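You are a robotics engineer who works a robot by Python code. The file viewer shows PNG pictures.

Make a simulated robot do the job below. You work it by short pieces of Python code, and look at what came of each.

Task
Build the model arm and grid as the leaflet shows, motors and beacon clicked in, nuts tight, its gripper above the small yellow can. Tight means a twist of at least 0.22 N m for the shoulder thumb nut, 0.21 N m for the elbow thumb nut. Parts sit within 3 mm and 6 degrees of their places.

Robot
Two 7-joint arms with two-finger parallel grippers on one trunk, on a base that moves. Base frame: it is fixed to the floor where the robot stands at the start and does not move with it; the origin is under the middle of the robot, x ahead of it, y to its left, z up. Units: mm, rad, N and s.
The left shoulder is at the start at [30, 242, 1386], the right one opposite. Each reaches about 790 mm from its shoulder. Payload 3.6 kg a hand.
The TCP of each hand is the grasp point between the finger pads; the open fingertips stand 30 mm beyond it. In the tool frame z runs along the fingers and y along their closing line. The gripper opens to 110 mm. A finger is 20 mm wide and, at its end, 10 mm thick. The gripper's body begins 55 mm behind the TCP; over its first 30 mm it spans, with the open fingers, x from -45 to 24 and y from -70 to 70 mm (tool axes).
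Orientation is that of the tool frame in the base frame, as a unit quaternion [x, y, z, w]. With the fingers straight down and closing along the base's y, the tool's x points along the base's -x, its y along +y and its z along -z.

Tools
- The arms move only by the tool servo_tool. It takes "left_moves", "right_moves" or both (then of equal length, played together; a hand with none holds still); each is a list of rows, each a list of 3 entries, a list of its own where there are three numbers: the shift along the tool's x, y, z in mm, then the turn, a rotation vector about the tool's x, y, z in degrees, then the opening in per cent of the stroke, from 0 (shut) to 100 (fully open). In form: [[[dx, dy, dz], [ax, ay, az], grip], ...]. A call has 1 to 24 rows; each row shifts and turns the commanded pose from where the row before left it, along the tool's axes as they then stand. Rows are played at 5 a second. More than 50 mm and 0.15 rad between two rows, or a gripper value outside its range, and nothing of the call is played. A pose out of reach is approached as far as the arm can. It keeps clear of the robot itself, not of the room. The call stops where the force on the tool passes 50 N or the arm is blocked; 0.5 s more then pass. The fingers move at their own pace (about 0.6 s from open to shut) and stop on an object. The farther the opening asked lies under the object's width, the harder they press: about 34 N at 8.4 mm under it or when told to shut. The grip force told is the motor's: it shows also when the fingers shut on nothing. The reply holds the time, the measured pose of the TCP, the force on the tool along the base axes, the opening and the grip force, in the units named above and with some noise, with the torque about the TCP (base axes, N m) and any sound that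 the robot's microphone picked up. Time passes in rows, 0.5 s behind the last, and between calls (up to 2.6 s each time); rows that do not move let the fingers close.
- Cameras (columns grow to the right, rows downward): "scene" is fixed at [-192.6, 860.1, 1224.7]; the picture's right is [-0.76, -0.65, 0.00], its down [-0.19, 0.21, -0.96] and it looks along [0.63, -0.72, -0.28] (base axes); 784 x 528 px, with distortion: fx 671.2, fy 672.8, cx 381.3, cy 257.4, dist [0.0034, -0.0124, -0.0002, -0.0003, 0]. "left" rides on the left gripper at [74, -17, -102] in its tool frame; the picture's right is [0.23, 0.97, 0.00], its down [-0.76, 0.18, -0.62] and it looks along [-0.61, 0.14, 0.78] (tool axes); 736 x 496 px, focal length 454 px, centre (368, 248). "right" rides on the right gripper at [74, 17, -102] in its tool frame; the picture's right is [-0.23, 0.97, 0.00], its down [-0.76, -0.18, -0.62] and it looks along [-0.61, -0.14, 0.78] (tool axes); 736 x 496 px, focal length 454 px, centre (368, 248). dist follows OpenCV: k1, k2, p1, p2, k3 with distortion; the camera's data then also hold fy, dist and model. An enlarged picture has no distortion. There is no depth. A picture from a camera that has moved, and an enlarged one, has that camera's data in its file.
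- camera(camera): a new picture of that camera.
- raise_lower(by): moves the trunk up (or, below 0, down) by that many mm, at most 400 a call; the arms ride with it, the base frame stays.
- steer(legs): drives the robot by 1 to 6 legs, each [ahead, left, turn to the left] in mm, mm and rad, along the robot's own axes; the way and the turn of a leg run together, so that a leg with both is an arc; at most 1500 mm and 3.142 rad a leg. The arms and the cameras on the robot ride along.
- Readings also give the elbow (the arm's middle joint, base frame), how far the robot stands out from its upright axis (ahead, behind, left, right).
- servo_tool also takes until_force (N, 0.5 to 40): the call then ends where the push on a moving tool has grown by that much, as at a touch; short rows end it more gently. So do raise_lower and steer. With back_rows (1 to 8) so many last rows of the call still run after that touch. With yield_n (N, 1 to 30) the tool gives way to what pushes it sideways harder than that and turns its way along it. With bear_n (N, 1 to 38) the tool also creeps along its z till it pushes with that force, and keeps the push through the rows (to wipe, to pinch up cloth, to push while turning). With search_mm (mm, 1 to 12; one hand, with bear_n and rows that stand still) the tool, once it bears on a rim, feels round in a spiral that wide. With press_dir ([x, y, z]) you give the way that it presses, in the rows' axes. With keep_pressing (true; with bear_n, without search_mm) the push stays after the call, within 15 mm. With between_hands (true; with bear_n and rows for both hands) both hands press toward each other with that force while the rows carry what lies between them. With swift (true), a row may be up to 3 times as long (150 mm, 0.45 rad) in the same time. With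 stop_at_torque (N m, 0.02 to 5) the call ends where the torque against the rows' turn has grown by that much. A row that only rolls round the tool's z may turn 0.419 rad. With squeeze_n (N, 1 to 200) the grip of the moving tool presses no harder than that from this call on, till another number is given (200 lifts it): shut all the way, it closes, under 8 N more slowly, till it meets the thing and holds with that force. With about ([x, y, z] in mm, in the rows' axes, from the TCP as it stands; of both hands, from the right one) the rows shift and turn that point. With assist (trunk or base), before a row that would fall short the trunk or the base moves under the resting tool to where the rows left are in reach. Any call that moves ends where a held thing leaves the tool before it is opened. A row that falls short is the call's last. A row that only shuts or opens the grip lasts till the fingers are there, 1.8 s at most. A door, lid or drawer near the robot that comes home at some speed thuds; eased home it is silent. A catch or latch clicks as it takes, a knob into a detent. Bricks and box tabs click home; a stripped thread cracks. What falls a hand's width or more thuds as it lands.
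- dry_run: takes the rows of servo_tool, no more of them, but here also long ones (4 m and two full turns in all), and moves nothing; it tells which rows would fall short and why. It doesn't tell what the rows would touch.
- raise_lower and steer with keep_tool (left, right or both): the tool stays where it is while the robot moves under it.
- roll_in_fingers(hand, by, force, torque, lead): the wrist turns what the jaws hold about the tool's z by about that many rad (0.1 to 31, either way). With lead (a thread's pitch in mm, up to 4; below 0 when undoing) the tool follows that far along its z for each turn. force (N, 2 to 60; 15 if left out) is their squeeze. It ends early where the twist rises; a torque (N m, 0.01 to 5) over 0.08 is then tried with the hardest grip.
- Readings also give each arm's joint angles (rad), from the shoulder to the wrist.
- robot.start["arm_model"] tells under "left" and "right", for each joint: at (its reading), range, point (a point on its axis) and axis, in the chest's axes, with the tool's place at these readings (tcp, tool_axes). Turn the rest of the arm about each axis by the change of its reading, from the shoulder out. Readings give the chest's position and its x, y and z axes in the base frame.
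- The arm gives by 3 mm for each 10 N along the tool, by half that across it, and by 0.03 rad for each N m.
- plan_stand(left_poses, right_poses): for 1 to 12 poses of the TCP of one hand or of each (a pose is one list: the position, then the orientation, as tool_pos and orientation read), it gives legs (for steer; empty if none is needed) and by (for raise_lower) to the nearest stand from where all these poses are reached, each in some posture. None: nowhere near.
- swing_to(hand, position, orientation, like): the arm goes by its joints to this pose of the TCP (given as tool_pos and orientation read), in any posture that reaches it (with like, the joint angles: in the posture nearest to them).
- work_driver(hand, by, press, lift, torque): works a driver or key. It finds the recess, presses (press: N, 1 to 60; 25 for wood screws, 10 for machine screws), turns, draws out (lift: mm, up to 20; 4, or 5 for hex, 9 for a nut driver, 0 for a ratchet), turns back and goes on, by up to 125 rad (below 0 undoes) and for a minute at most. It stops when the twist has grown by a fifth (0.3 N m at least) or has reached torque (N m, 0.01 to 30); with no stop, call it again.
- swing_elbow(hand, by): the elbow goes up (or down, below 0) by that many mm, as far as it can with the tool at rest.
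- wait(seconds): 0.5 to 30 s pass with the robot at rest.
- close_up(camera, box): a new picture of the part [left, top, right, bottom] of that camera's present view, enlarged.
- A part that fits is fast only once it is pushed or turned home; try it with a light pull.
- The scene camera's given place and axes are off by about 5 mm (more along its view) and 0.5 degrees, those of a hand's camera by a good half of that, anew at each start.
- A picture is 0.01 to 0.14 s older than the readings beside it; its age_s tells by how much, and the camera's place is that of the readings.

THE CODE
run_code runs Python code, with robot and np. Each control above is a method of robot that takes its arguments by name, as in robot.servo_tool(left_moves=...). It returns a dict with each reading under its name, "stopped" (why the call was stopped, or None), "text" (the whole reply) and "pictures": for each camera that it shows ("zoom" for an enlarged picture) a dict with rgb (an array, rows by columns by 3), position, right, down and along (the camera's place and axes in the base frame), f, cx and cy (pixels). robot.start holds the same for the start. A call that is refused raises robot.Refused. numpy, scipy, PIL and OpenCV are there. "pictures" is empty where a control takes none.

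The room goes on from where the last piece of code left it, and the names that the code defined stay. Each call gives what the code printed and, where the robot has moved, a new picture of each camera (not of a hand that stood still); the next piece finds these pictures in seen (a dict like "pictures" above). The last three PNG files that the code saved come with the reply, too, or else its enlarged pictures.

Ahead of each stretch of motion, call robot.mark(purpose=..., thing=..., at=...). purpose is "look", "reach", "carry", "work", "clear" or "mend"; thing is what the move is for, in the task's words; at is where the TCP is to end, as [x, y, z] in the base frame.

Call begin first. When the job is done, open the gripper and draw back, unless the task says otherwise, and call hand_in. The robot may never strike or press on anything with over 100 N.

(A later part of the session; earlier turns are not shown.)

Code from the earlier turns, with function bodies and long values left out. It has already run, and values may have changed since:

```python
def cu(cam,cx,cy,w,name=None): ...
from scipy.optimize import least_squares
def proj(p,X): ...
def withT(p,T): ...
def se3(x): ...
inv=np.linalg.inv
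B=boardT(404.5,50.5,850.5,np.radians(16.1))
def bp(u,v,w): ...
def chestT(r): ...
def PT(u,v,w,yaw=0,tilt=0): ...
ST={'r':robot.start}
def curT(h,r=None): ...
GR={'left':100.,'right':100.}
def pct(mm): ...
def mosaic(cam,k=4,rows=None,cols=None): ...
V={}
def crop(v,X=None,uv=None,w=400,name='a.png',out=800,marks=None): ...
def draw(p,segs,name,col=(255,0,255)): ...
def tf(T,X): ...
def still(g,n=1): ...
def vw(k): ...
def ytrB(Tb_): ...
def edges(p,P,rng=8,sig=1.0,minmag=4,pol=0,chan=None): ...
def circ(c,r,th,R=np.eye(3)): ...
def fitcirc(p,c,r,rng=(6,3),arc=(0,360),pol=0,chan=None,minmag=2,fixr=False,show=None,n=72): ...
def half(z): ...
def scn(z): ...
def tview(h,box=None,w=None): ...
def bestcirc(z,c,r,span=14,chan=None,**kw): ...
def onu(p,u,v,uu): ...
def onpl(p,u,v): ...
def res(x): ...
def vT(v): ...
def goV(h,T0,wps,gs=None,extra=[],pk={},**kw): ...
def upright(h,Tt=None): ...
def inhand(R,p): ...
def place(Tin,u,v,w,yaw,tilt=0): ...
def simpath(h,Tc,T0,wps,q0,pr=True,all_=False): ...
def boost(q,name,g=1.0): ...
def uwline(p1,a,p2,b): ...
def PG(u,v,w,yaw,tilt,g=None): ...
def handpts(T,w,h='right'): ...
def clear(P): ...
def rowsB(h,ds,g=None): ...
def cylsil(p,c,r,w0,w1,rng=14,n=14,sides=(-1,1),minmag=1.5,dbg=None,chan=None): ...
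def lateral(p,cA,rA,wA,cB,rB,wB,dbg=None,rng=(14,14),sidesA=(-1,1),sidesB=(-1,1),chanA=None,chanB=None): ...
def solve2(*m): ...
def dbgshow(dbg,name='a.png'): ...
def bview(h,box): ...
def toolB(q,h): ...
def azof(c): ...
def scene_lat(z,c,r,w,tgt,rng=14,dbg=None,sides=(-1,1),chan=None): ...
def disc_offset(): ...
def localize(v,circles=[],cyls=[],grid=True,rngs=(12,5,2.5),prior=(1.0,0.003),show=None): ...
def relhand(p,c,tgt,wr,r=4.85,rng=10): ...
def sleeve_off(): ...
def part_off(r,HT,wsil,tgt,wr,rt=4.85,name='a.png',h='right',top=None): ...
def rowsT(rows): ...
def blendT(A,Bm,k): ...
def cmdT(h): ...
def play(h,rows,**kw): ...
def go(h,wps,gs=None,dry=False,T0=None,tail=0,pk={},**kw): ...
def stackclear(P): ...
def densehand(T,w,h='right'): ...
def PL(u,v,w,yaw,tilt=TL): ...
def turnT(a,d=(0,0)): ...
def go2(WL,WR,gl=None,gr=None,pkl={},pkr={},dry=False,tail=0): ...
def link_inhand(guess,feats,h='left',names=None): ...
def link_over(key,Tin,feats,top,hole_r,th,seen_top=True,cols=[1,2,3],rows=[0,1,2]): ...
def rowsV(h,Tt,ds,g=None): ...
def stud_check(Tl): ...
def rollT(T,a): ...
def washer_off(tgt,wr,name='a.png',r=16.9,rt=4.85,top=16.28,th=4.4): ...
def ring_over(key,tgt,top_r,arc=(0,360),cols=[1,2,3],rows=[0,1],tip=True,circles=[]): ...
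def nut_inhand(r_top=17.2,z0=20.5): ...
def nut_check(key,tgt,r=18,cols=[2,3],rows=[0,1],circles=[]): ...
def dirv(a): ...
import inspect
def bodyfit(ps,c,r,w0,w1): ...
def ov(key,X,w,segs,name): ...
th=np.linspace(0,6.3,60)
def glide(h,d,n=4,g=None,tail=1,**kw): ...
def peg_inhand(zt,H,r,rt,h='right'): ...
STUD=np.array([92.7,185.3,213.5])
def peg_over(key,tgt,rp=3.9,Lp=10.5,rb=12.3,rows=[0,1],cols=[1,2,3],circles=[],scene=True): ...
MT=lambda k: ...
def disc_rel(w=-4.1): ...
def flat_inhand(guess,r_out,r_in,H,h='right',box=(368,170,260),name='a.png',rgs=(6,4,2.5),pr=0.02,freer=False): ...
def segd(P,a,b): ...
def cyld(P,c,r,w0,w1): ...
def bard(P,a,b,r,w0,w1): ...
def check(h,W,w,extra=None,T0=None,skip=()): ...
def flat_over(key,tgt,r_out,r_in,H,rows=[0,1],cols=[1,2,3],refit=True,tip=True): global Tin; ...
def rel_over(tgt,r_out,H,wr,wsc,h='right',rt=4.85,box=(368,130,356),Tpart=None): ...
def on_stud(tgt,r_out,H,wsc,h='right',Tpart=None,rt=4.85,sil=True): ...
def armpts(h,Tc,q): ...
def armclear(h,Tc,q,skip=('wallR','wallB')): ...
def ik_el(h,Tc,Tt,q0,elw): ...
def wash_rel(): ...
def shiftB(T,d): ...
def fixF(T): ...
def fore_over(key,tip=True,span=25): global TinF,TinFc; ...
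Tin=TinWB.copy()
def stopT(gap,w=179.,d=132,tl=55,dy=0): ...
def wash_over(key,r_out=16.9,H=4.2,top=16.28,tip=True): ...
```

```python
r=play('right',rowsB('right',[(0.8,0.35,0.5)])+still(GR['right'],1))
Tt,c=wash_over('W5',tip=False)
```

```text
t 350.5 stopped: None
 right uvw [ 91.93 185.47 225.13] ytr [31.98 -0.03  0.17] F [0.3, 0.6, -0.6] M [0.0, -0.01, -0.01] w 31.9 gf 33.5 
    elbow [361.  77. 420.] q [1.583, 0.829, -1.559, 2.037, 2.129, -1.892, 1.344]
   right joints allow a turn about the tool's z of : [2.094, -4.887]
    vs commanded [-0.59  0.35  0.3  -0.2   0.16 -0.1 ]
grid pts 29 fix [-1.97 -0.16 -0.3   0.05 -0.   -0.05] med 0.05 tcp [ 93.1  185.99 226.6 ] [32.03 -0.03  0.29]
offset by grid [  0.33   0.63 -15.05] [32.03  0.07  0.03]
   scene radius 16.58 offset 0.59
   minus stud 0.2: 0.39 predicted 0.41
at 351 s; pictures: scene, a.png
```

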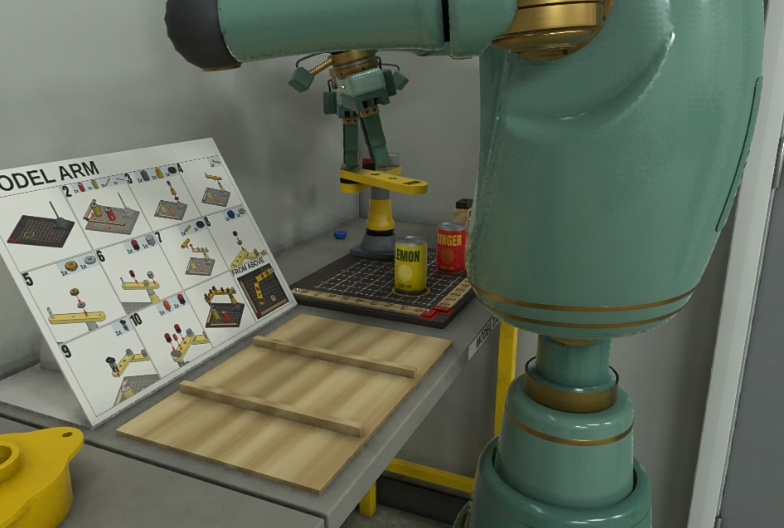

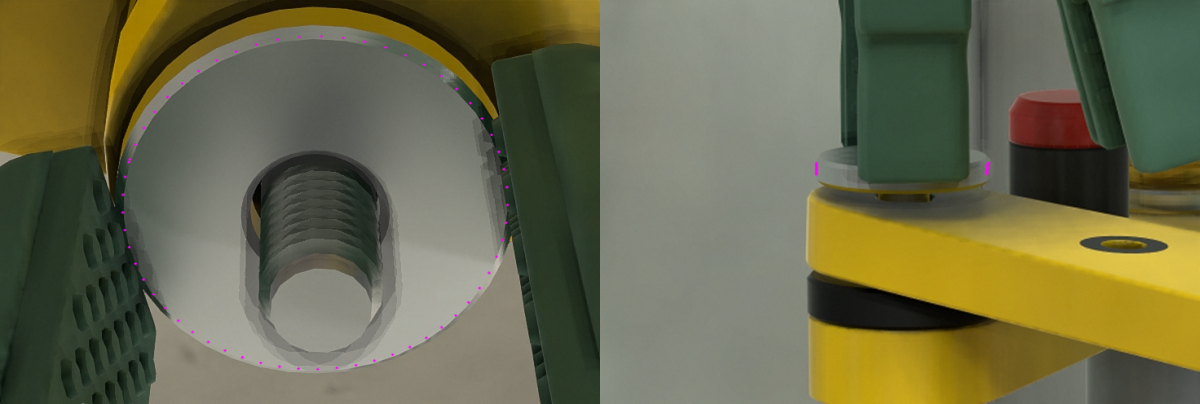

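```python
r=play('right',rowsB('right',[(-0.05,-0.15,-0.6),(0,0,-0.7),(0,0,-0.7),(0,0,-0.6)]),until_force=3)
Tt,c=wash_over('W6',tip=False)
```

```text
t 351.6 stopped: None
 right uvw [ 91.97 185.25 223.73] ytr [31.98 -0.03  0.17] F [0.1, 0.1, -0.2] M [0.03, 0.02, -0.03] w 31.9 gf 33.5 
    elbow [366.  78. 421.] q [1.58, 0.831, -1.559, 2.037, 2.124, -1.89, 1.342]
   right joints allow a turn about the tool's z of : [2.094, -4.887]
    vs commanded [-0.34  0.23 -0.97 -0.15  0.12 -0.08]
grid pts 30 fix [-0.18 -0.24 -0.89  0.12  0.   -0.06] med 0.05 tcp [ 92.95 185.77 225.19] [31.96 -0.07  0.2 ]
offset by grid [  0.22   0.42 -16.46] [31.96  0.03 -0.07]
   scene radius 16.54 offset 0.19
   minus stud 0.2: -0.01 predicted 0.27
at 352 s; pictures: scene, a.png
```

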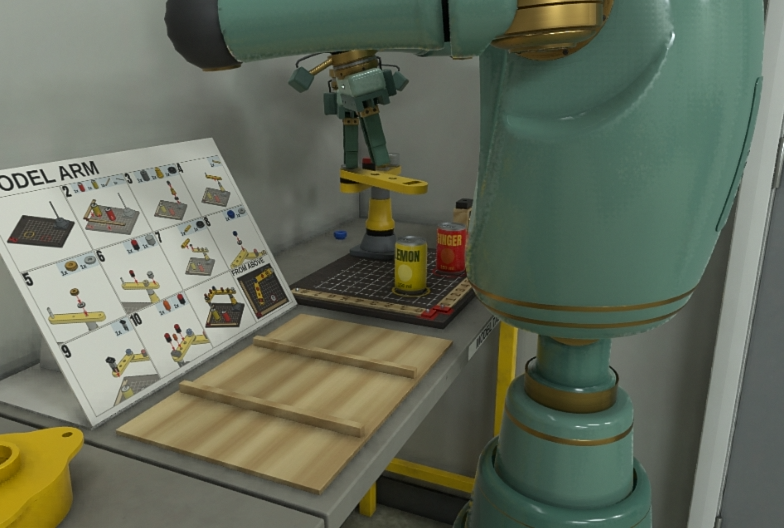

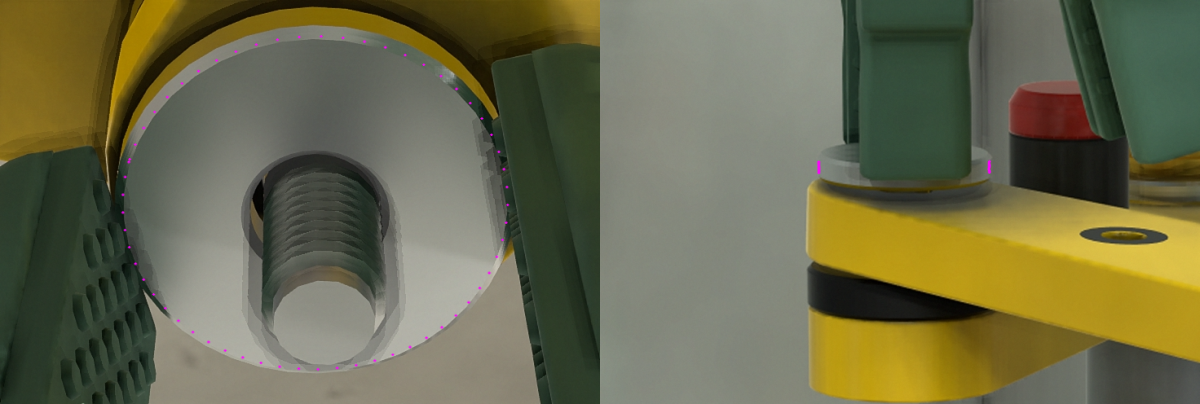

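```python
W=[PT(93,186,268,32),PT(250,290,245,12),PT(345.6,342,150,0),PT(345.6,342.8,52,0)]
Tc=chestT(ST['r']); q_=simpath('right',Tc,curT('right'),W+[PT(345.6,342.8,23,0)],ST['r']['right_joint angles']); print(armclear('right',Tc,q_)); check('right',W[1:]+[PT(345.6,342.8,23,0)],44,T0=W[0])
d_=go('right',W+[PT(345.6,342.8,23,0)],dry=True); assert 'every row' in d_['text']
robot.mark(purpose='clear',thing='washer',at=W[0][:3,3].tolist())
r=play('right',still(pct(43),1))
robot.mark(purpose='reach',thing='elbow thumb nut',at=list(bp(345.6,342.8,23)))
r=go('right',W,[pct(43)]*4,tail=1); print(armclear('right',chestT(r),r['right_joint angles']))
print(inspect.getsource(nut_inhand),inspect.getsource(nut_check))
q=bview('right',(368,150,220)); Tt=toolB(q,'right'); sh=[]; f=bestcirc(q,(345.6,343,2.3),5.37,span=30,show=sh); print(f,Tt[:3,3],ytrB(Tt)); draw(q,[circ(s_[1],s_[2],th) for s_ in sh],'a.png',col=(0,255,255))
cu('scene',345,232,44,'b.png');
```

```text
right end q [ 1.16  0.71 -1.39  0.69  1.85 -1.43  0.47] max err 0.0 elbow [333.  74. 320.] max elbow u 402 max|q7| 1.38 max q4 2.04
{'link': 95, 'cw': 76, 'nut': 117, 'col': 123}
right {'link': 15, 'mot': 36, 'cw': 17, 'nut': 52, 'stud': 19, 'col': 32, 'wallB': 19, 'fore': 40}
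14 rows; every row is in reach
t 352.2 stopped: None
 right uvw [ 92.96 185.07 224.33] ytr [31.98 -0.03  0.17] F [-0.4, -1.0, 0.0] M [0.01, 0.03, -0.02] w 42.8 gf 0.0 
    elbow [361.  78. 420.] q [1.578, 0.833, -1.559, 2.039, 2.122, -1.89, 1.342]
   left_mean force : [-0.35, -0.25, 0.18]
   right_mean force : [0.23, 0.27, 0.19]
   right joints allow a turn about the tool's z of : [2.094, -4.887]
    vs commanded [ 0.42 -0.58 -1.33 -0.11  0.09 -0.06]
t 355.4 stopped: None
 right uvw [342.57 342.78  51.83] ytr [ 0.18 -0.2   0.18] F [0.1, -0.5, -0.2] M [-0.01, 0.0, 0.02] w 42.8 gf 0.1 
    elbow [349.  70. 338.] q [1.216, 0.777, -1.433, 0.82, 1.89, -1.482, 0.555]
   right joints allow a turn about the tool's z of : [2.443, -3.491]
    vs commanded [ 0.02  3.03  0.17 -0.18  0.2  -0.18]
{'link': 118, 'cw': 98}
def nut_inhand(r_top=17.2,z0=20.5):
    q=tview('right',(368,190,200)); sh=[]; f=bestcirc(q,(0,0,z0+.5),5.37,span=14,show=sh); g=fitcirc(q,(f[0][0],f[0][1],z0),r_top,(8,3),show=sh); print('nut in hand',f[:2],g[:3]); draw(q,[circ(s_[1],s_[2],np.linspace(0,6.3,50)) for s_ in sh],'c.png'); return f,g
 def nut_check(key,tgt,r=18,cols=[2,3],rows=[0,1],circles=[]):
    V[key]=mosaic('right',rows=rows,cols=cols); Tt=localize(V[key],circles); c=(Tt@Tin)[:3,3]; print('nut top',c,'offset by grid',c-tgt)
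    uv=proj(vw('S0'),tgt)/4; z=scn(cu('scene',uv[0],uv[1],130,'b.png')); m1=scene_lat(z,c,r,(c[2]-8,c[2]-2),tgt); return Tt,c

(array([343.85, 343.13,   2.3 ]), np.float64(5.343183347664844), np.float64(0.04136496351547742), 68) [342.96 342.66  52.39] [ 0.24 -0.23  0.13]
at 355 s; pictures: scene, right, a.png, b.png
```

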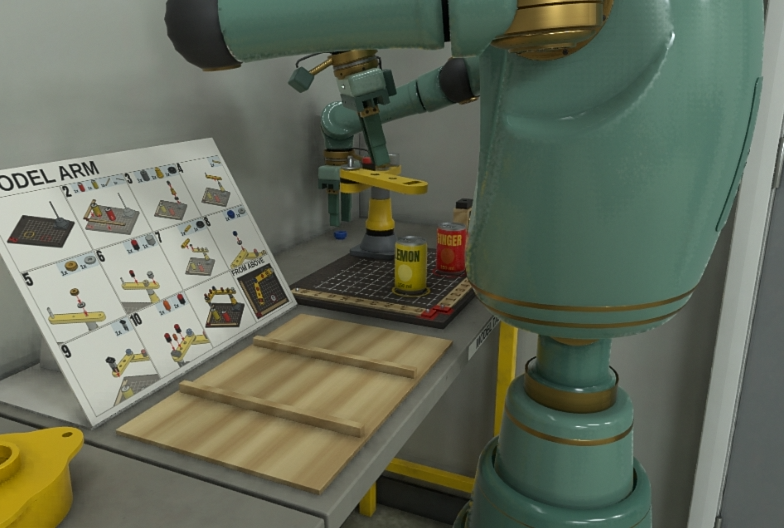

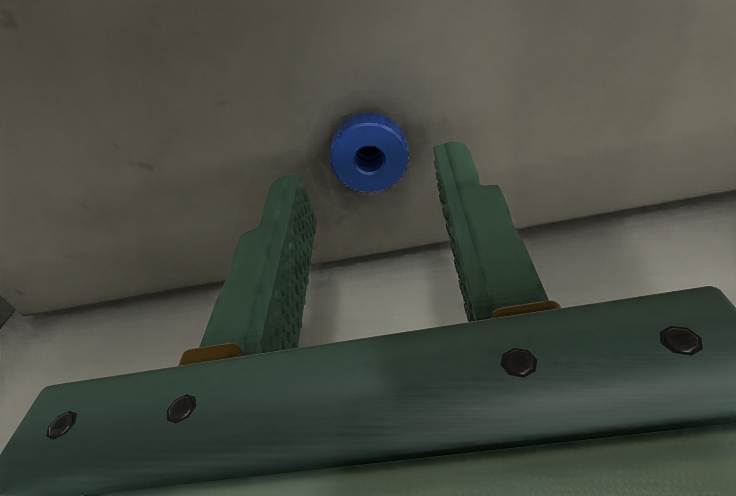

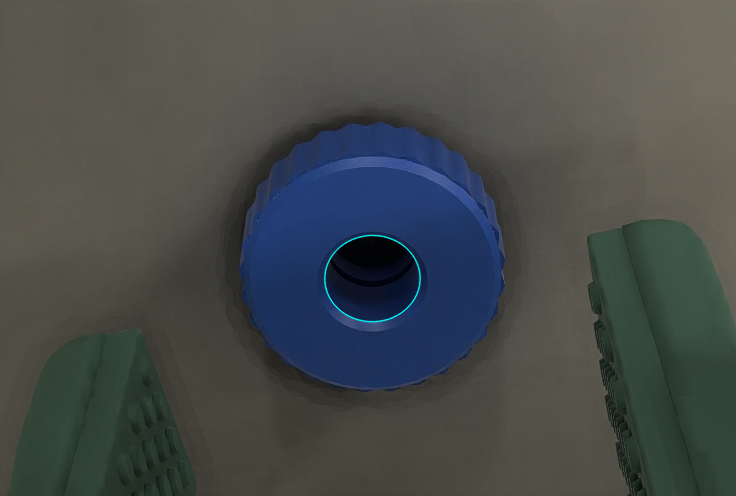

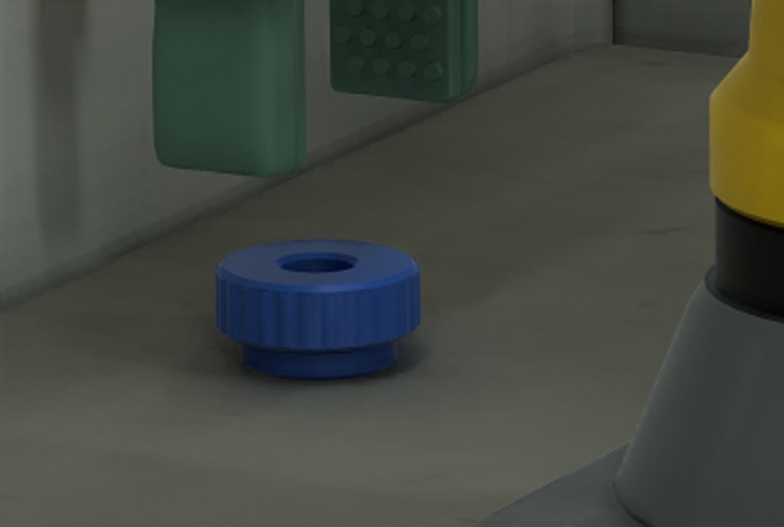

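```python
r=glide('right',(0.9,0.4,-28.6),n=3,g=pct(37))
def nutT(z0):
    q=tview('right',(368,190,200)); sh=[]; f=bestcirc(q,(0,0,z0+.7),5.35,span=20,show=sh); g=fitcirc(q,f[0]-[0,0,.7],12.6,(6,3),show=sh,minmag=1); draw(q,[circ(s_[1],s_[2],th) for s_ in sh],'a.png',col=(0,255,255)); print('hole',f[:3],'top',g[:3]); return f,g
Tt=inv(B)@curT('right'); f,g=nutT(Tt[2,3]+0.5-3)
```

```text
t 356.4 stopped: None
 right uvw [346.34 341.08  23.33] ytr [ 0.29 -0.2   0.18] F [-0.2, 0.1, 0.3] M [0.01, -0.01, 0.01] w 37.0 gf 0.1 
    elbow [334.  71. 320.] q [1.168, 0.712, -1.415, 0.693, 1.871, -1.419, 0.463]
   right joints allow a turn about the tool's z of : [2.618, -3.491]
    vs commanded [ 2.18 -0.52  0.04 -0.13  0.15 -0.25]
hole (array([-2.2 ,  1.56, 21.53]), np.float64(5.400058767293825), np.float64(0.08335202949501361)) top (array([-6.96,  2.03, 20.83]), np.float64(16.941656604733726), np.float64(0.441989460949089))
at 356 s; pictures: scene, right, a.png
```

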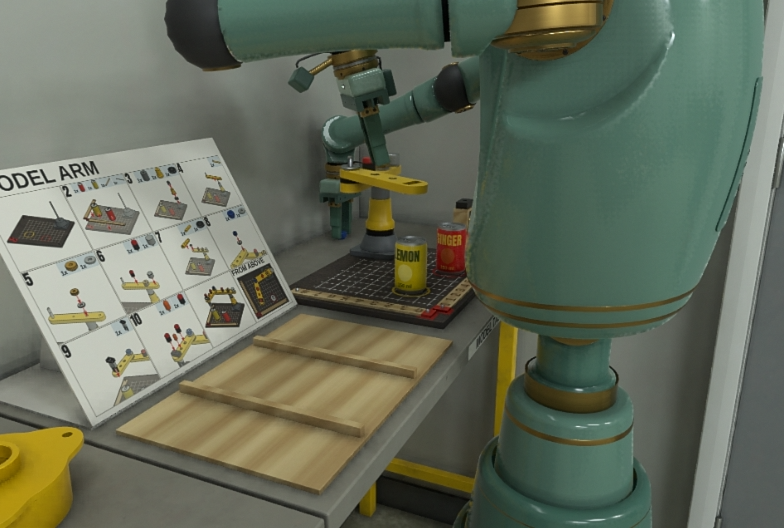

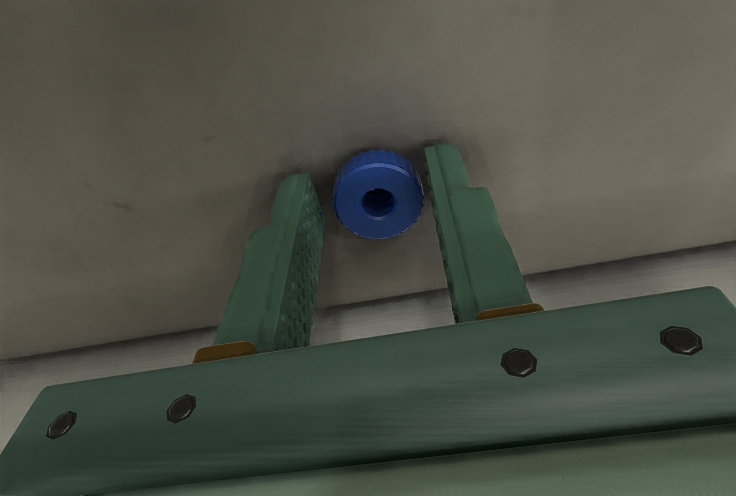

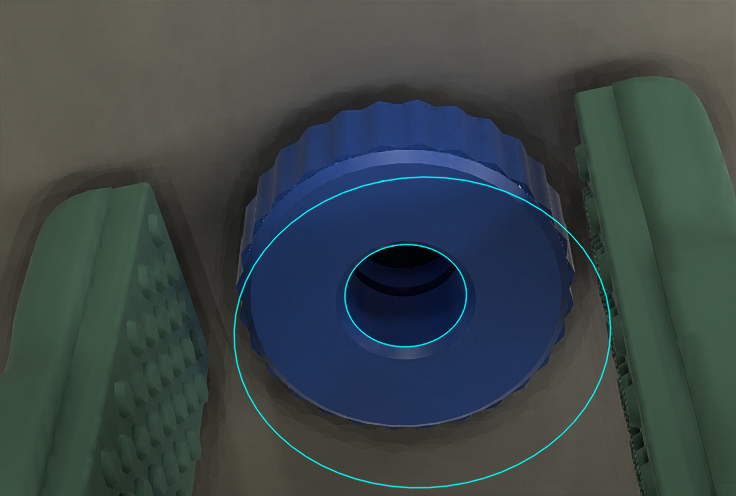

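```python
r=play('right',[[[-0.8,0.65,0],[0,0,0],GR['right']]]*2+still(GR['right'],1))
def nutT(z0):
    q=tview('right',(368,190,200)); sh=[]; f=bestcirc(q,(0,0,z0+.7),5.35,span=25,show=sh); g=fitcirc(q,f[0]-[0,0,.7],13.7,(4,3),show=sh,minmag=1); draw(q,[circ(s_[1],s_[2],th) for s_ in sh],'a.png',col=(0,255,255)); print('hole',f[:3],'top',g[:3]); return f,g
Tt=inv(B)@curT('right'); f,g=nutT(Tt[2,3]+0.3-3)
```

```text
t 357.2 stopped: None
 right uvw [343.9  343.86  23.83] ytr [ 0.18 -0.2   0.18] F [-0.1, 0.6, 0.3] M [0.0, 0.01, 0.02] w 37.0 gf 0.1 
    elbow [331.  77. 323.] q [1.173, 0.696, -1.412, 0.668, 1.873, -1.422, 0.456]
   right joints allow a turn about the tool's z of : [2.618, -3.491]
    vs commanded [ 0.46  0.74 -0.48 -0.1   0.11 -0.07]
hole (array([ 1.39, -0.09, 21.83]), np.float64(5.370877061119853), np.float64(0.07732041258613935)) top (array([ 1.34, -0.11, 21.13]), np.float64(13.67189394641832), np.float64(0.10548634627019696))
at 357 s; pictures: scene, a.png
```

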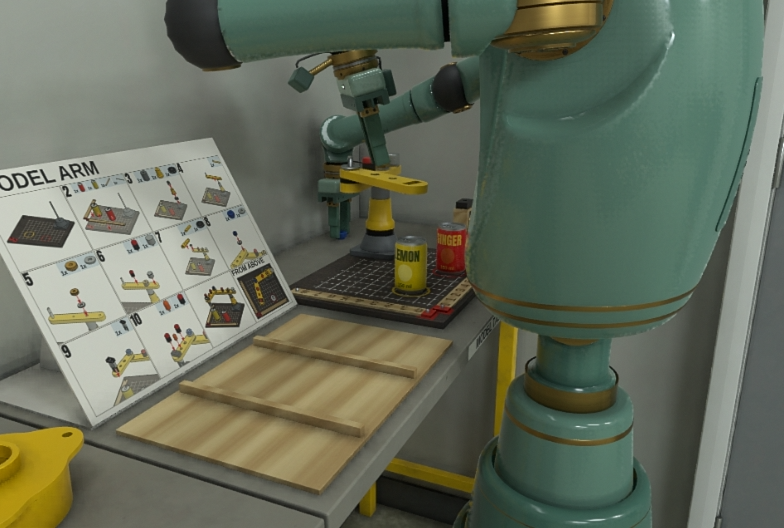

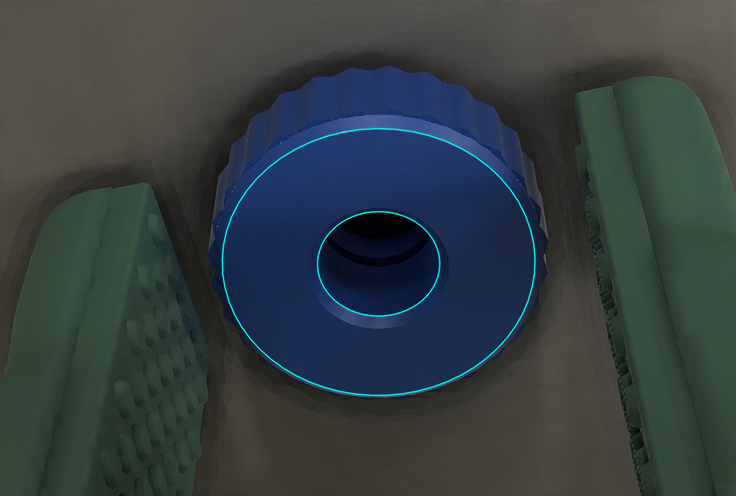

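```python
r=play('right',[[[0.75,0,0],[0,0,0],GR['right']]]+still(GR['right'],1))
Tt=inv(B)@curT('right'); f,g=nutT(21.0)
if np.hypot(*g[0][:2])<0.7:
    r=play('right',still(pct(19),2)); f,g=nutT(21.0)
```

```text
t 357.6 stopped: None
 right uvw [343.74 344.01  23.93] ytr [ 0.18 -0.2   0.18] F [-0.9, 0.3, -0.2] M [-0.05, -0.02, 0.01] w 37.0 gf 0.0 
    elbow [331.  77. 323.] q [1.173, 0.696, -1.412, 0.668, 1.871, -1.422, 0.456]
   right joints allow a turn about the tool's z of : [2.618, -3.491]
    vs commanded [-0.56  0.72 -0.46 -0.08  0.08 -0.06]
hole (array([ 1.61, -0.27, 21.7 ]), np.float64(5.3625365834260075), np.float64(0.07669118776256281)) top (array([ 1.56, -0.29, 21.  ]), np.float64(13.65422421492197), np.float64(0.20870297696744503))
at 358 s; pictures: scene, a.png
```

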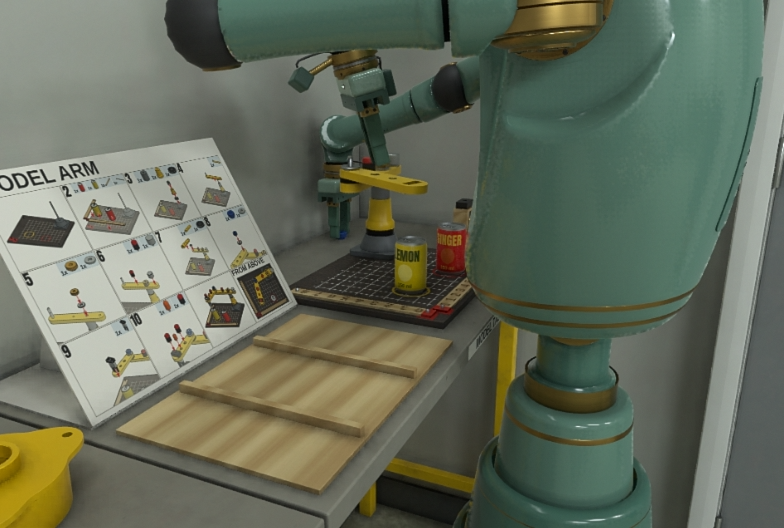

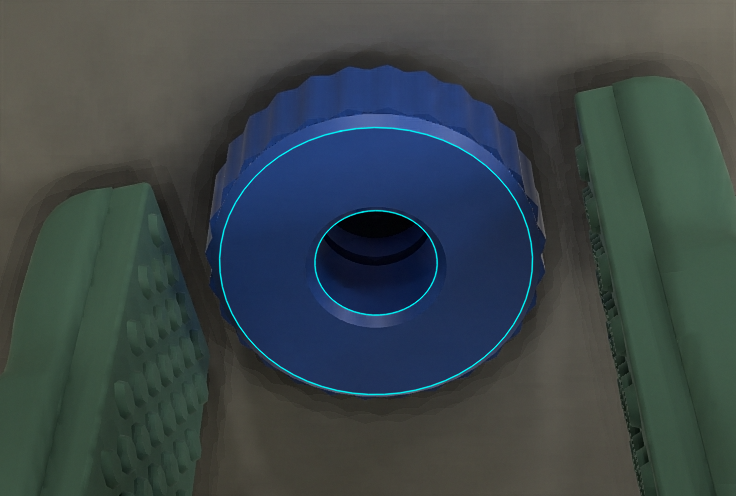

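```python
r=play('right',[[[0.7,0,0],[0,0,0],GR['right']]]+still(GR['right'],1))
f,g=nutT(21.0)
if np.hypot(*g[0][:2])<0.9:
    r=play('right',still(pct(19),2)); f,g=nutT(21.0)
```

```text
t 358.3 stopped: None
 right uvw [344.4  343.4   24.13] ytr [ 0.29 -0.2   0.18] F [0.2, -0.3, -0.3] M [0.03, -0.02, 0.02] w 37.0 gf 0.0 
    elbow [332.  76. 322.] q [1.171, 0.703, -1.414, 0.686, 1.869, -1.422, 0.464]
   right joints allow a turn about the tool's z of : [2.618, -3.491]
    vs commanded [-0.51 -0.12 -0.54 -0.06  0.06 -0.15]
hole (array([ 0.57, -0.68, 21.7 ]), np.float64(5.357088445756332), np.float64(0.07291791847896142)) top (array([ 0.52, -0.69, 21.  ]), np.float64(13.64738005486894), np.float64(0.1850823320249671))
t 359.0 stopped: None
 right uvw [344.32 342.39  23.13] ytr [ 0.18 -0.2   0.18] F [0.8, -0.7, 0.1] M [0.02, -0.03, 0.0] w 27.5 gf 28.5 
    elbow [334.  76. 322.] q [1.171, 0.707, -1.414, 0.689, 1.869, -1.422, 0.466]
   left_mean force : [0.03, 0.01, 0.06]
   right_mean force : [-0.38, 0.06, 0.28]
   right joints allow a turn about the tool's z of : [2.618, -3.491]
    vs commanded [ 0.63 -0.01  0.6  -0.04  0.05 -0.  ]
hole (array([ 0.1 ,  0.09, 21.7 ]), np.float64(5.363640620498241), np.float64(0.07158411085188626)) top (array([-0.1 ,  0.02, 21.  ]), np.float64(13.784460337530811), np.float64(0.3473732643727273))
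at 359 s; pictures: scene, right, a.png
```

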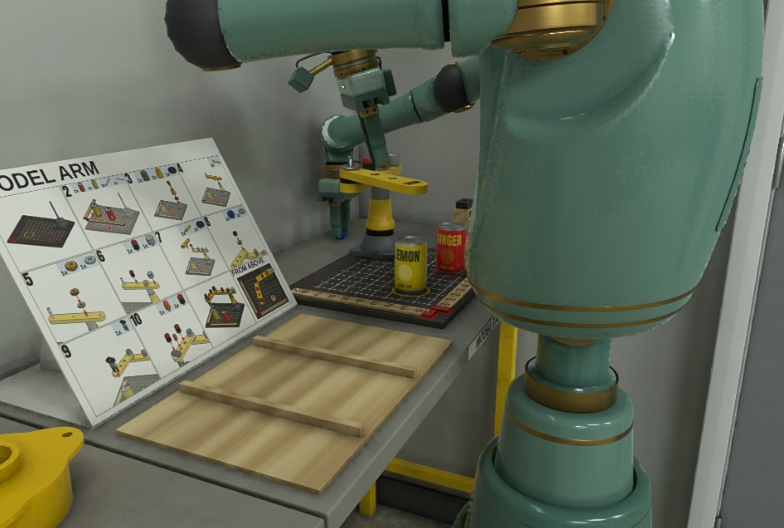

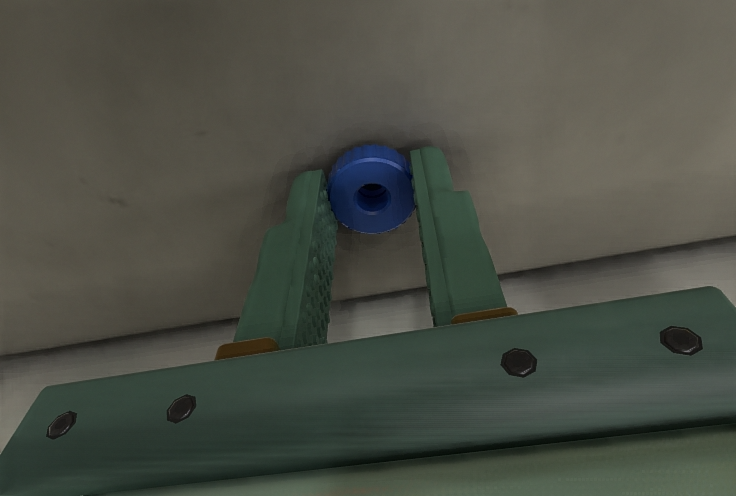

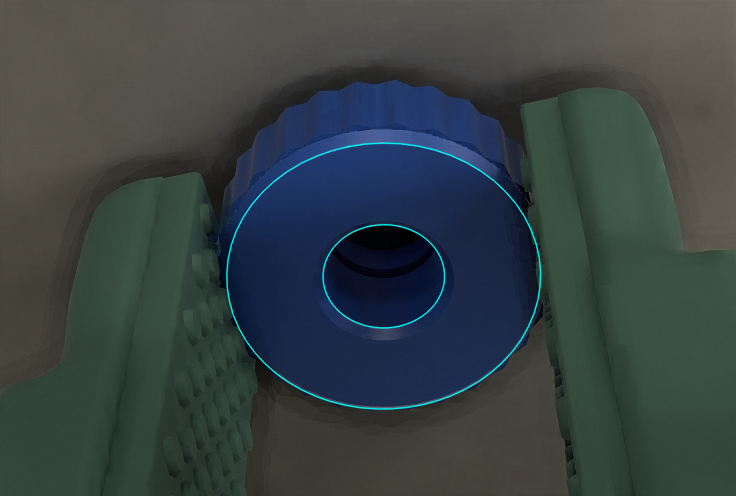

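```python
Tin=inhand(np.eye(3),[0.05,0.07,21.0]); YN=40
W=[PT(345,342,130,0),PT(290,310,245,10),PT(170,240,275,28),place(Tin,*STUD[:2],248,YN),place(Tin,*STUD[:2],233,YN)]
check('right',W,28); robot.mark(purpose='carry',thing='elbow thumb nut',at=W[-1][:3,3].tolist())
r=go('right',W,tail=1)
def nut_over(key):
    V[key]=mosaic('right',rows=[0,1],cols=[0,1,2,3]); Tt=localize(V[key]); c=(Tt@Tin)[:3,3]; print('offset by grid',c-STUD,ytrB(Tt@Tin))
    uv=proj(vw('S0'),c-[0,0,18])/4; zs=scn(cu('scene',uv[0],uv[1],66)); dbg=[]
    m=scene_lat(zs,c,14.6,(c[2]-9,c[2]-1.5),STUD,rng=10,dbg=dbg); m_=scene_lat(zs,c,11.3,(c[2]-14.3,c[2]-12),STUD,rng=10,dbg=dbg); print('   minus stud 0.2:',round(m[1]-0.2,2),round(m_[1]-0.2,2),'predicted',round(m[0]@(c-STUD)[:2],2))
    draw(zs,[circ(c,13.7,th),circ(c-[0,0,15],11.3,th),circ(STUD,3.97,th)],'a.png',col=(0,255,255)); return Tt,c
Tt,c=nut_over('B1')
```

```text
right {'link': 14, 'mot': 47, 'cw': 17, 'nut': 58, 'stud': 13, 'col': 31, 'wallB': 19, 'fore': 34}
t 362.2 stopped: None
 right uvw [ 93.95 187.39 253.23] ytr [39.88 -0.18 -0.13] F [0.2, 0.2, -0.4] M [0.03, 0.03, 0.03] w 27.4 gf 29.5 
    elbow [361.  77. 432.] q [1.623, 0.827, -1.518, 2.033, 2.224, -1.976, 1.248]
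   right joints allow a turn about the tool's z of : [2.269, -4.712]
    vs commanded [-0.75 -2.23  0.77  0.13  0.18  0.12]
grid pts 20 fix [-0.13 -0.26  0.05  0.22 -0.   -0.06] med 0.07 tcp [ 93.94 187.6  253.28] [39.89 -0.43 -0.16]
offset by grid [ 1.37  2.13 18.78] [39.89 -0.43 -0.16]
   scene radius 15.18 offset 0.58
   scene radius 11.24 offset 1.0
   minus stud 0.2: 0.38 0.8 predicted 1.27
at 362 s; pictures: scene, right, a.png
```

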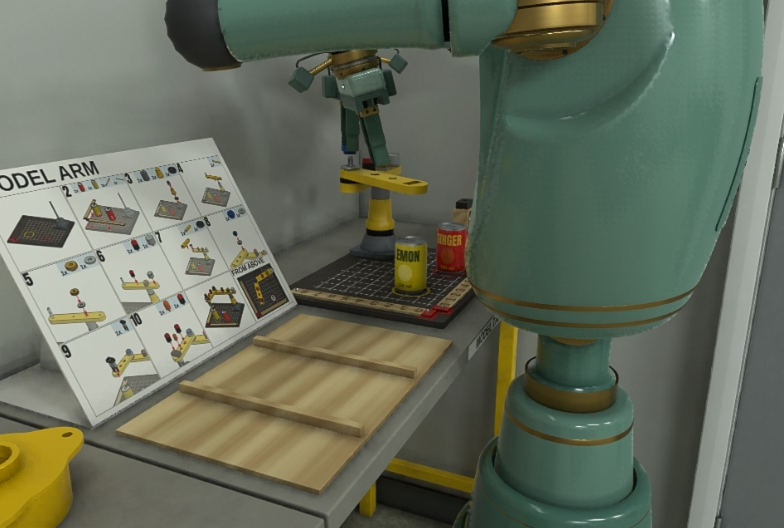

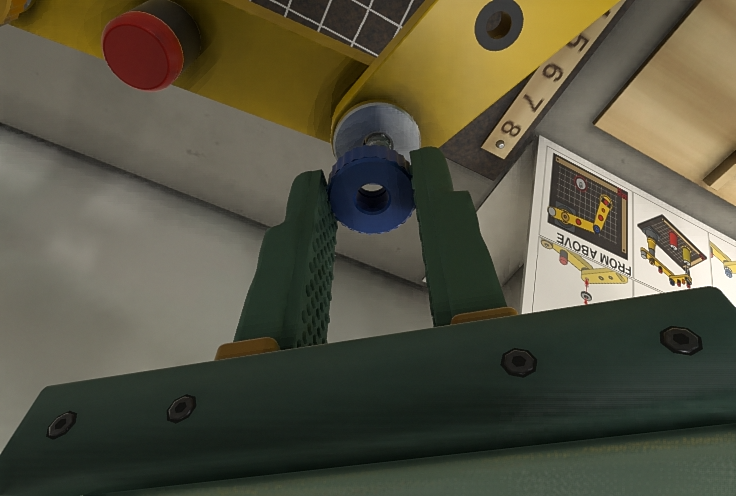

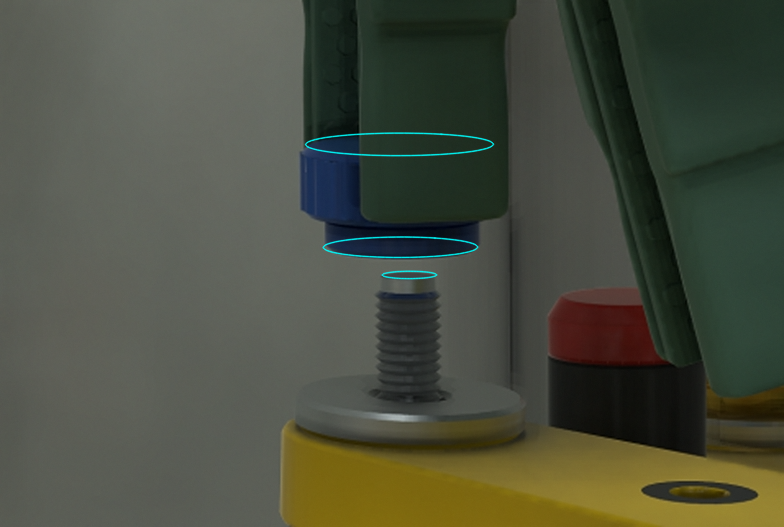

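```python
r=glide('right',(-1.2,-1.35,-2.0),n=2)
Tt,c=nut_over('B2')
```

```text
t 363.2 stopped: None
 right uvw [ 92.01 186.07 250.53] ytr [39.78 -0.18 -0.13] F [0.5, -0.1, -0.4] M [0.01, 0.01, 0.01] w 27.4 gf 29.4 
    elbow [360.  81. 430.] q [1.618, 0.822, -1.52, 2.04, 2.215, -1.969, 1.257]
   right joints allow a turn about the tool's z of : [2.269, -4.712]
    vs commanded [-1.06 -1.13  1.28  0.1   0.13  0.19]
grid pts 20 fix [-0.05 -0.07 -0.71  0.23 -0.27  0.01] med 0.06 tcp [ 90.57 184.89 250.66] [39.75 -0.35 -0.39]
offset by grid [-1.96 -0.5  16.16] [39.75 -0.35 -0.39]
   scene radius 15.22 offset -0.05
   scene radius 11.25 offset 0.36
   minus stud 0.2: -0.25 0.16 predicted 0.45
at 363 s; pictures: scene, right, a.png
```

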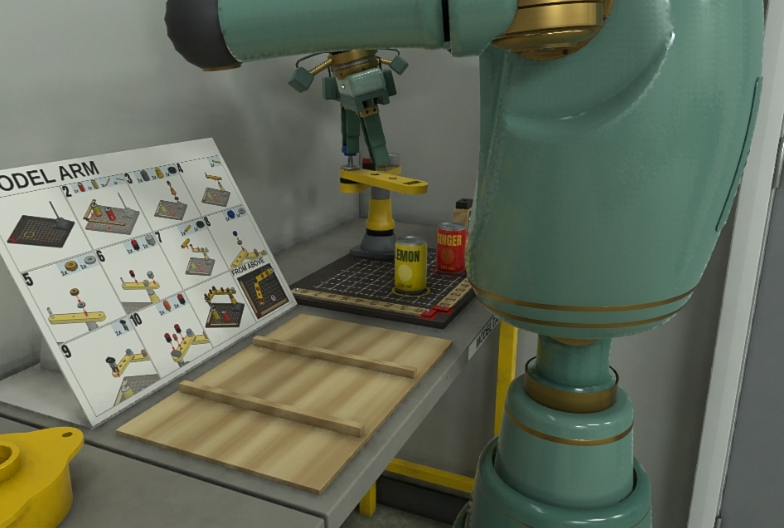

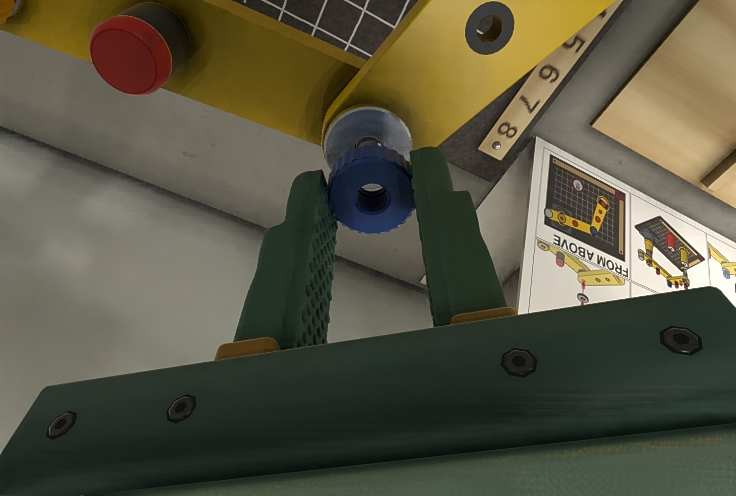

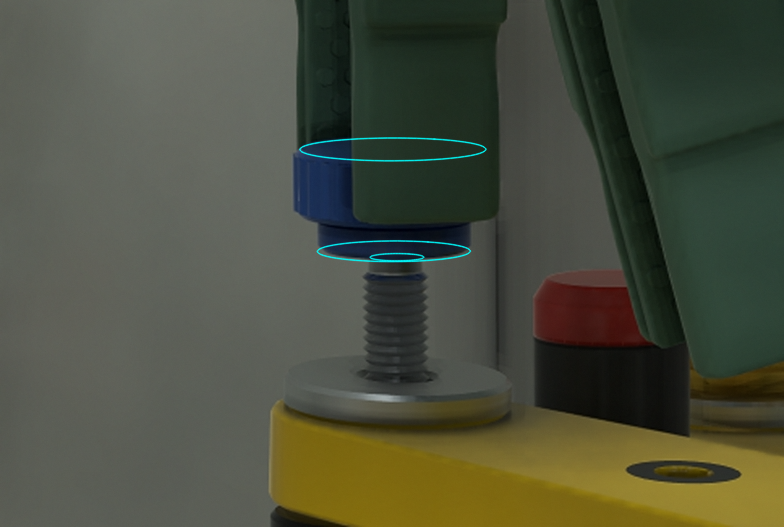

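```python
r=play('right',rowsB('right',[(0.6,0.2,0)]*2)+still(GR['right'],1))
Tt,c=nut_over('B3')
```

```text
t 364.1 stopped: None
 right uvw [ 92.16 185.5  251.33] ytr [39.88 -0.18 -0.13] F [-0.1, -0.1, -0.8] M [0.0, 0.0, 0.01] w 27.4 gf 29.0 
    elbow [364.  80. 429.] q [1.618, 0.826, -1.52, 2.039, 2.215, -1.97, 1.251]
   right joints allow a turn about the tool's z of : [2.269, -4.712]
    vs commanded [-0.72  0.58  0.16  0.07  0.1   0.04]
grid pts 20 fix [-0.23 -0.15 -0.75  0.12 -0.06 -0.02] med 0.05 tcp [ 93.01 185.46 251.12] [39.85 -0.18 -0.25]
offset by grid [ 0.4   0.08 16.62] [39.85 -0.18 -0.25]
   scene radius 15.21 offset -0.14
   scene radius 11.23 offset 0.3
   minus stud 0.2: -0.34 0.1 predicted -0.11
at 364 s; pictures: scene, a.png
```

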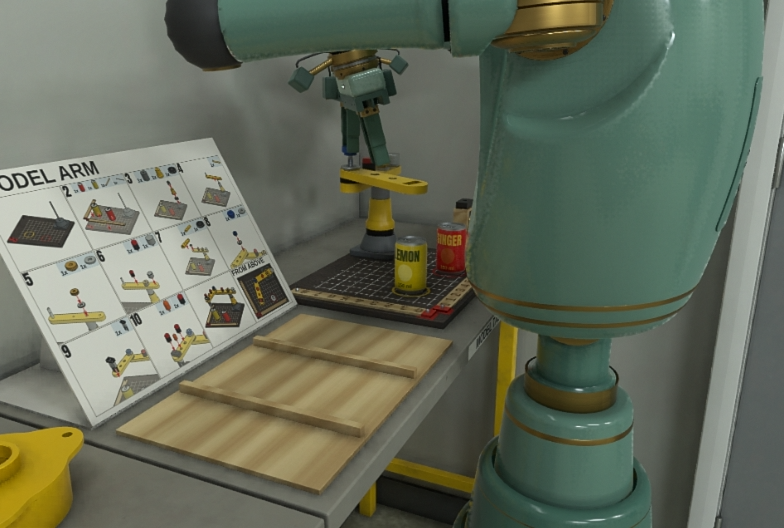

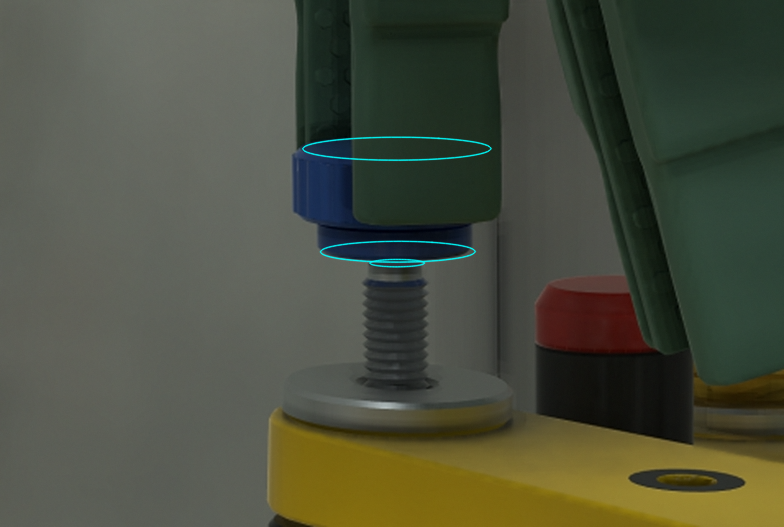

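```python
r=play('right',rowsB('right',[(0,0,-1.2),(0,0,-1.5),(0,0,-2),(0,0,-2.5),(0,0,-2.5),(0,0,-2.5),(0,0,-2),(0,0,-1.5),(0,0,-1.5),(0,0,-1.2),(0,0,-1.0)]),until_force=4)
Tt,c=nut_over('B4')
```

```text
t 366.8 stopped: stopped in row 11 (right hand): the force on the tool changed by as much as was asked; the commanded pose now lies on the row's line, as far along as the tool got
 right uvw [ 92.55 185.08 234.03] ytr [39.88 -0.18 -0.13] F [0.5, 2.4, -1.3] M [0.01, -0.01, -0.02] w 27.4 gf 29.0 
    elbow [361.  81. 421.] q [1.58, 0.827, -1.525, 2.042, 2.162, -1.943, 1.239]
   right joints allow a turn about the tool's z of : [2.269, -4.712]
   stopped in row 11 (right hand) : the force on the tool changed by as much as was asked; the commanded pose now lies on the row's line, as far along as the tool got
grid pts 29 fix [-0.09 -0.11 -0.13  0.03 -0.02  0.01] med 0.05 tcp [ 92.52 184.97 235.83] [39.83 -0.13 -0.26]
offset by grid [-0.1  -0.39  1.33] [39.83 -0.13 -0.26]
   scene radius 15.28 offset -0.23
   scene radius 11.3 offset 0.19
   minus stud 0.2: -0.43 -0.01 predicted -0.3
at 367 s; pictures: scene, right, a.png
```

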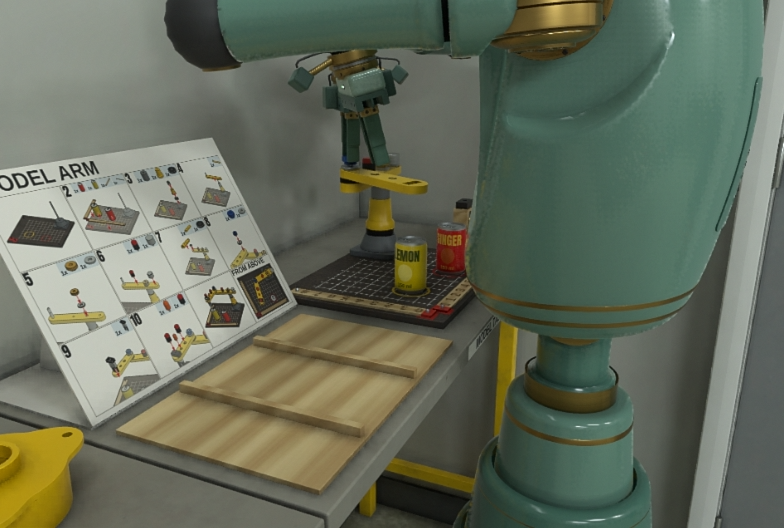

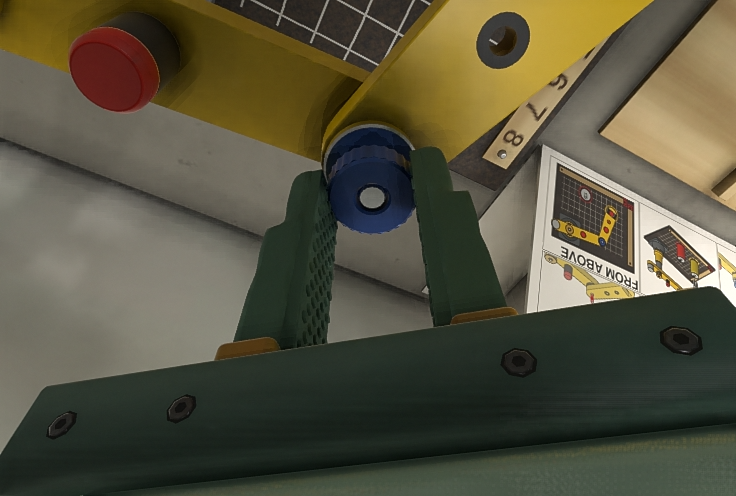

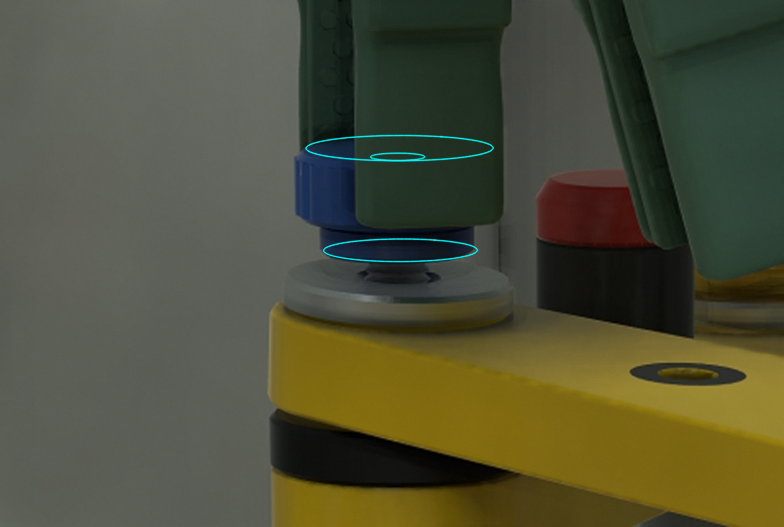

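```python
V['LB']=mosaic('left',rows=[0,1,2],cols=[1,2,3]); Tt=localize(V['LB'])
def foreT(x):
    """x: azimuth (deg), droop (deg), roll, du, dv, dw ; link frame: x toward the elbow, z down"""
    T=inv(B)@PT(STUD[0]+x[3],STUD[1]+x[4],190+x[5],x[0]-450,0); return T@se3(np.r_[0,0,0,np.radians(x[2]),np.radians(x[1]),0])
RINGS=[((-57.97,0,-0.1),8.3),((-97.95,0,-0.1),7.3)]
def fit_fore(ps,x0,rgs=(14,6,3),feats=None,name='a.png',prior=(5,3,1,.4,.4,1)):
    x=np.array(x0,float); A=np.linspace(0,2*np.pi,48)
    for rg in rgs:
        D=[]
        for i,p in enumerate(ps):
            for c,r_ in (feats[i] if feats else RINGS):
                e,nn,ii=edges(p,tf(foreT(x),circ(c,r_,A)),rg,minmag=2)
                if len(e)>8: D.append((p,circ(c,r_,A)[ii],e,nn))
        s=least_squares(lambda y:np.concatenate([((proj(p,tf(foreT(y),P))-e)*nn).sum(1)*.3 for p,P,e,nn in D]+[(y-x0)/np.array(prior)]),x,loss='cauchy',f_scale=.5); x=s.x
    T=foreT(x); print('azimuth, droop, roll, du, dv, dw',x,'slot',tf(T,[-140,0,0])[0],'med',np.median(np.abs(s.fun)).round(2),len(D)); return x
SLOT=np.array([[-132.1,-18.2,0],[-132.1,18.2,0],[-147.9,18.2,0],[-147.9,-18.2,0],[-132.1,-18.2,0]])
x0=[252.5,3.5,0,0,0,1.2]; print(tf(foreT(x0),[-140,0,0]))
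xF=fit_fore([vw('LB'),vw('B4')],x0,rgs=(25,10,4,3),feats=[RINGS,RINGS[:1]]); T=foreT(xF)
q2=crop(V['LB'],X=tf(T,[-100,0,0])[0],w=1200,name=None,out=1000); draw(q2,[tf(T,circ(c,r_,th)) for c,r_ in RINGS]+[tf(T,SLOT),tf(T,circ((-140,0,0),25,th)),tf(T,circ((-140,0,14),25,th))],'a.png',col=(0,255,255))
```

```text
grid pts 228 fix [ 0.12  0.16  0.17 -0.05  0.01 -0.04] med 0.03 tcp [-64.04  63.74 258.18] [-142.2    15.11   -0.02]
[[ 50.68  52.03 182.65]]
azimuth, droop, roll, du, dv, dw [252.14   2.65   0.3   -0.    -0.36   0.69] slot [ 49.78  51.84 184.2 ] med 0.14 3
at 367 s; pictures: a.png
```

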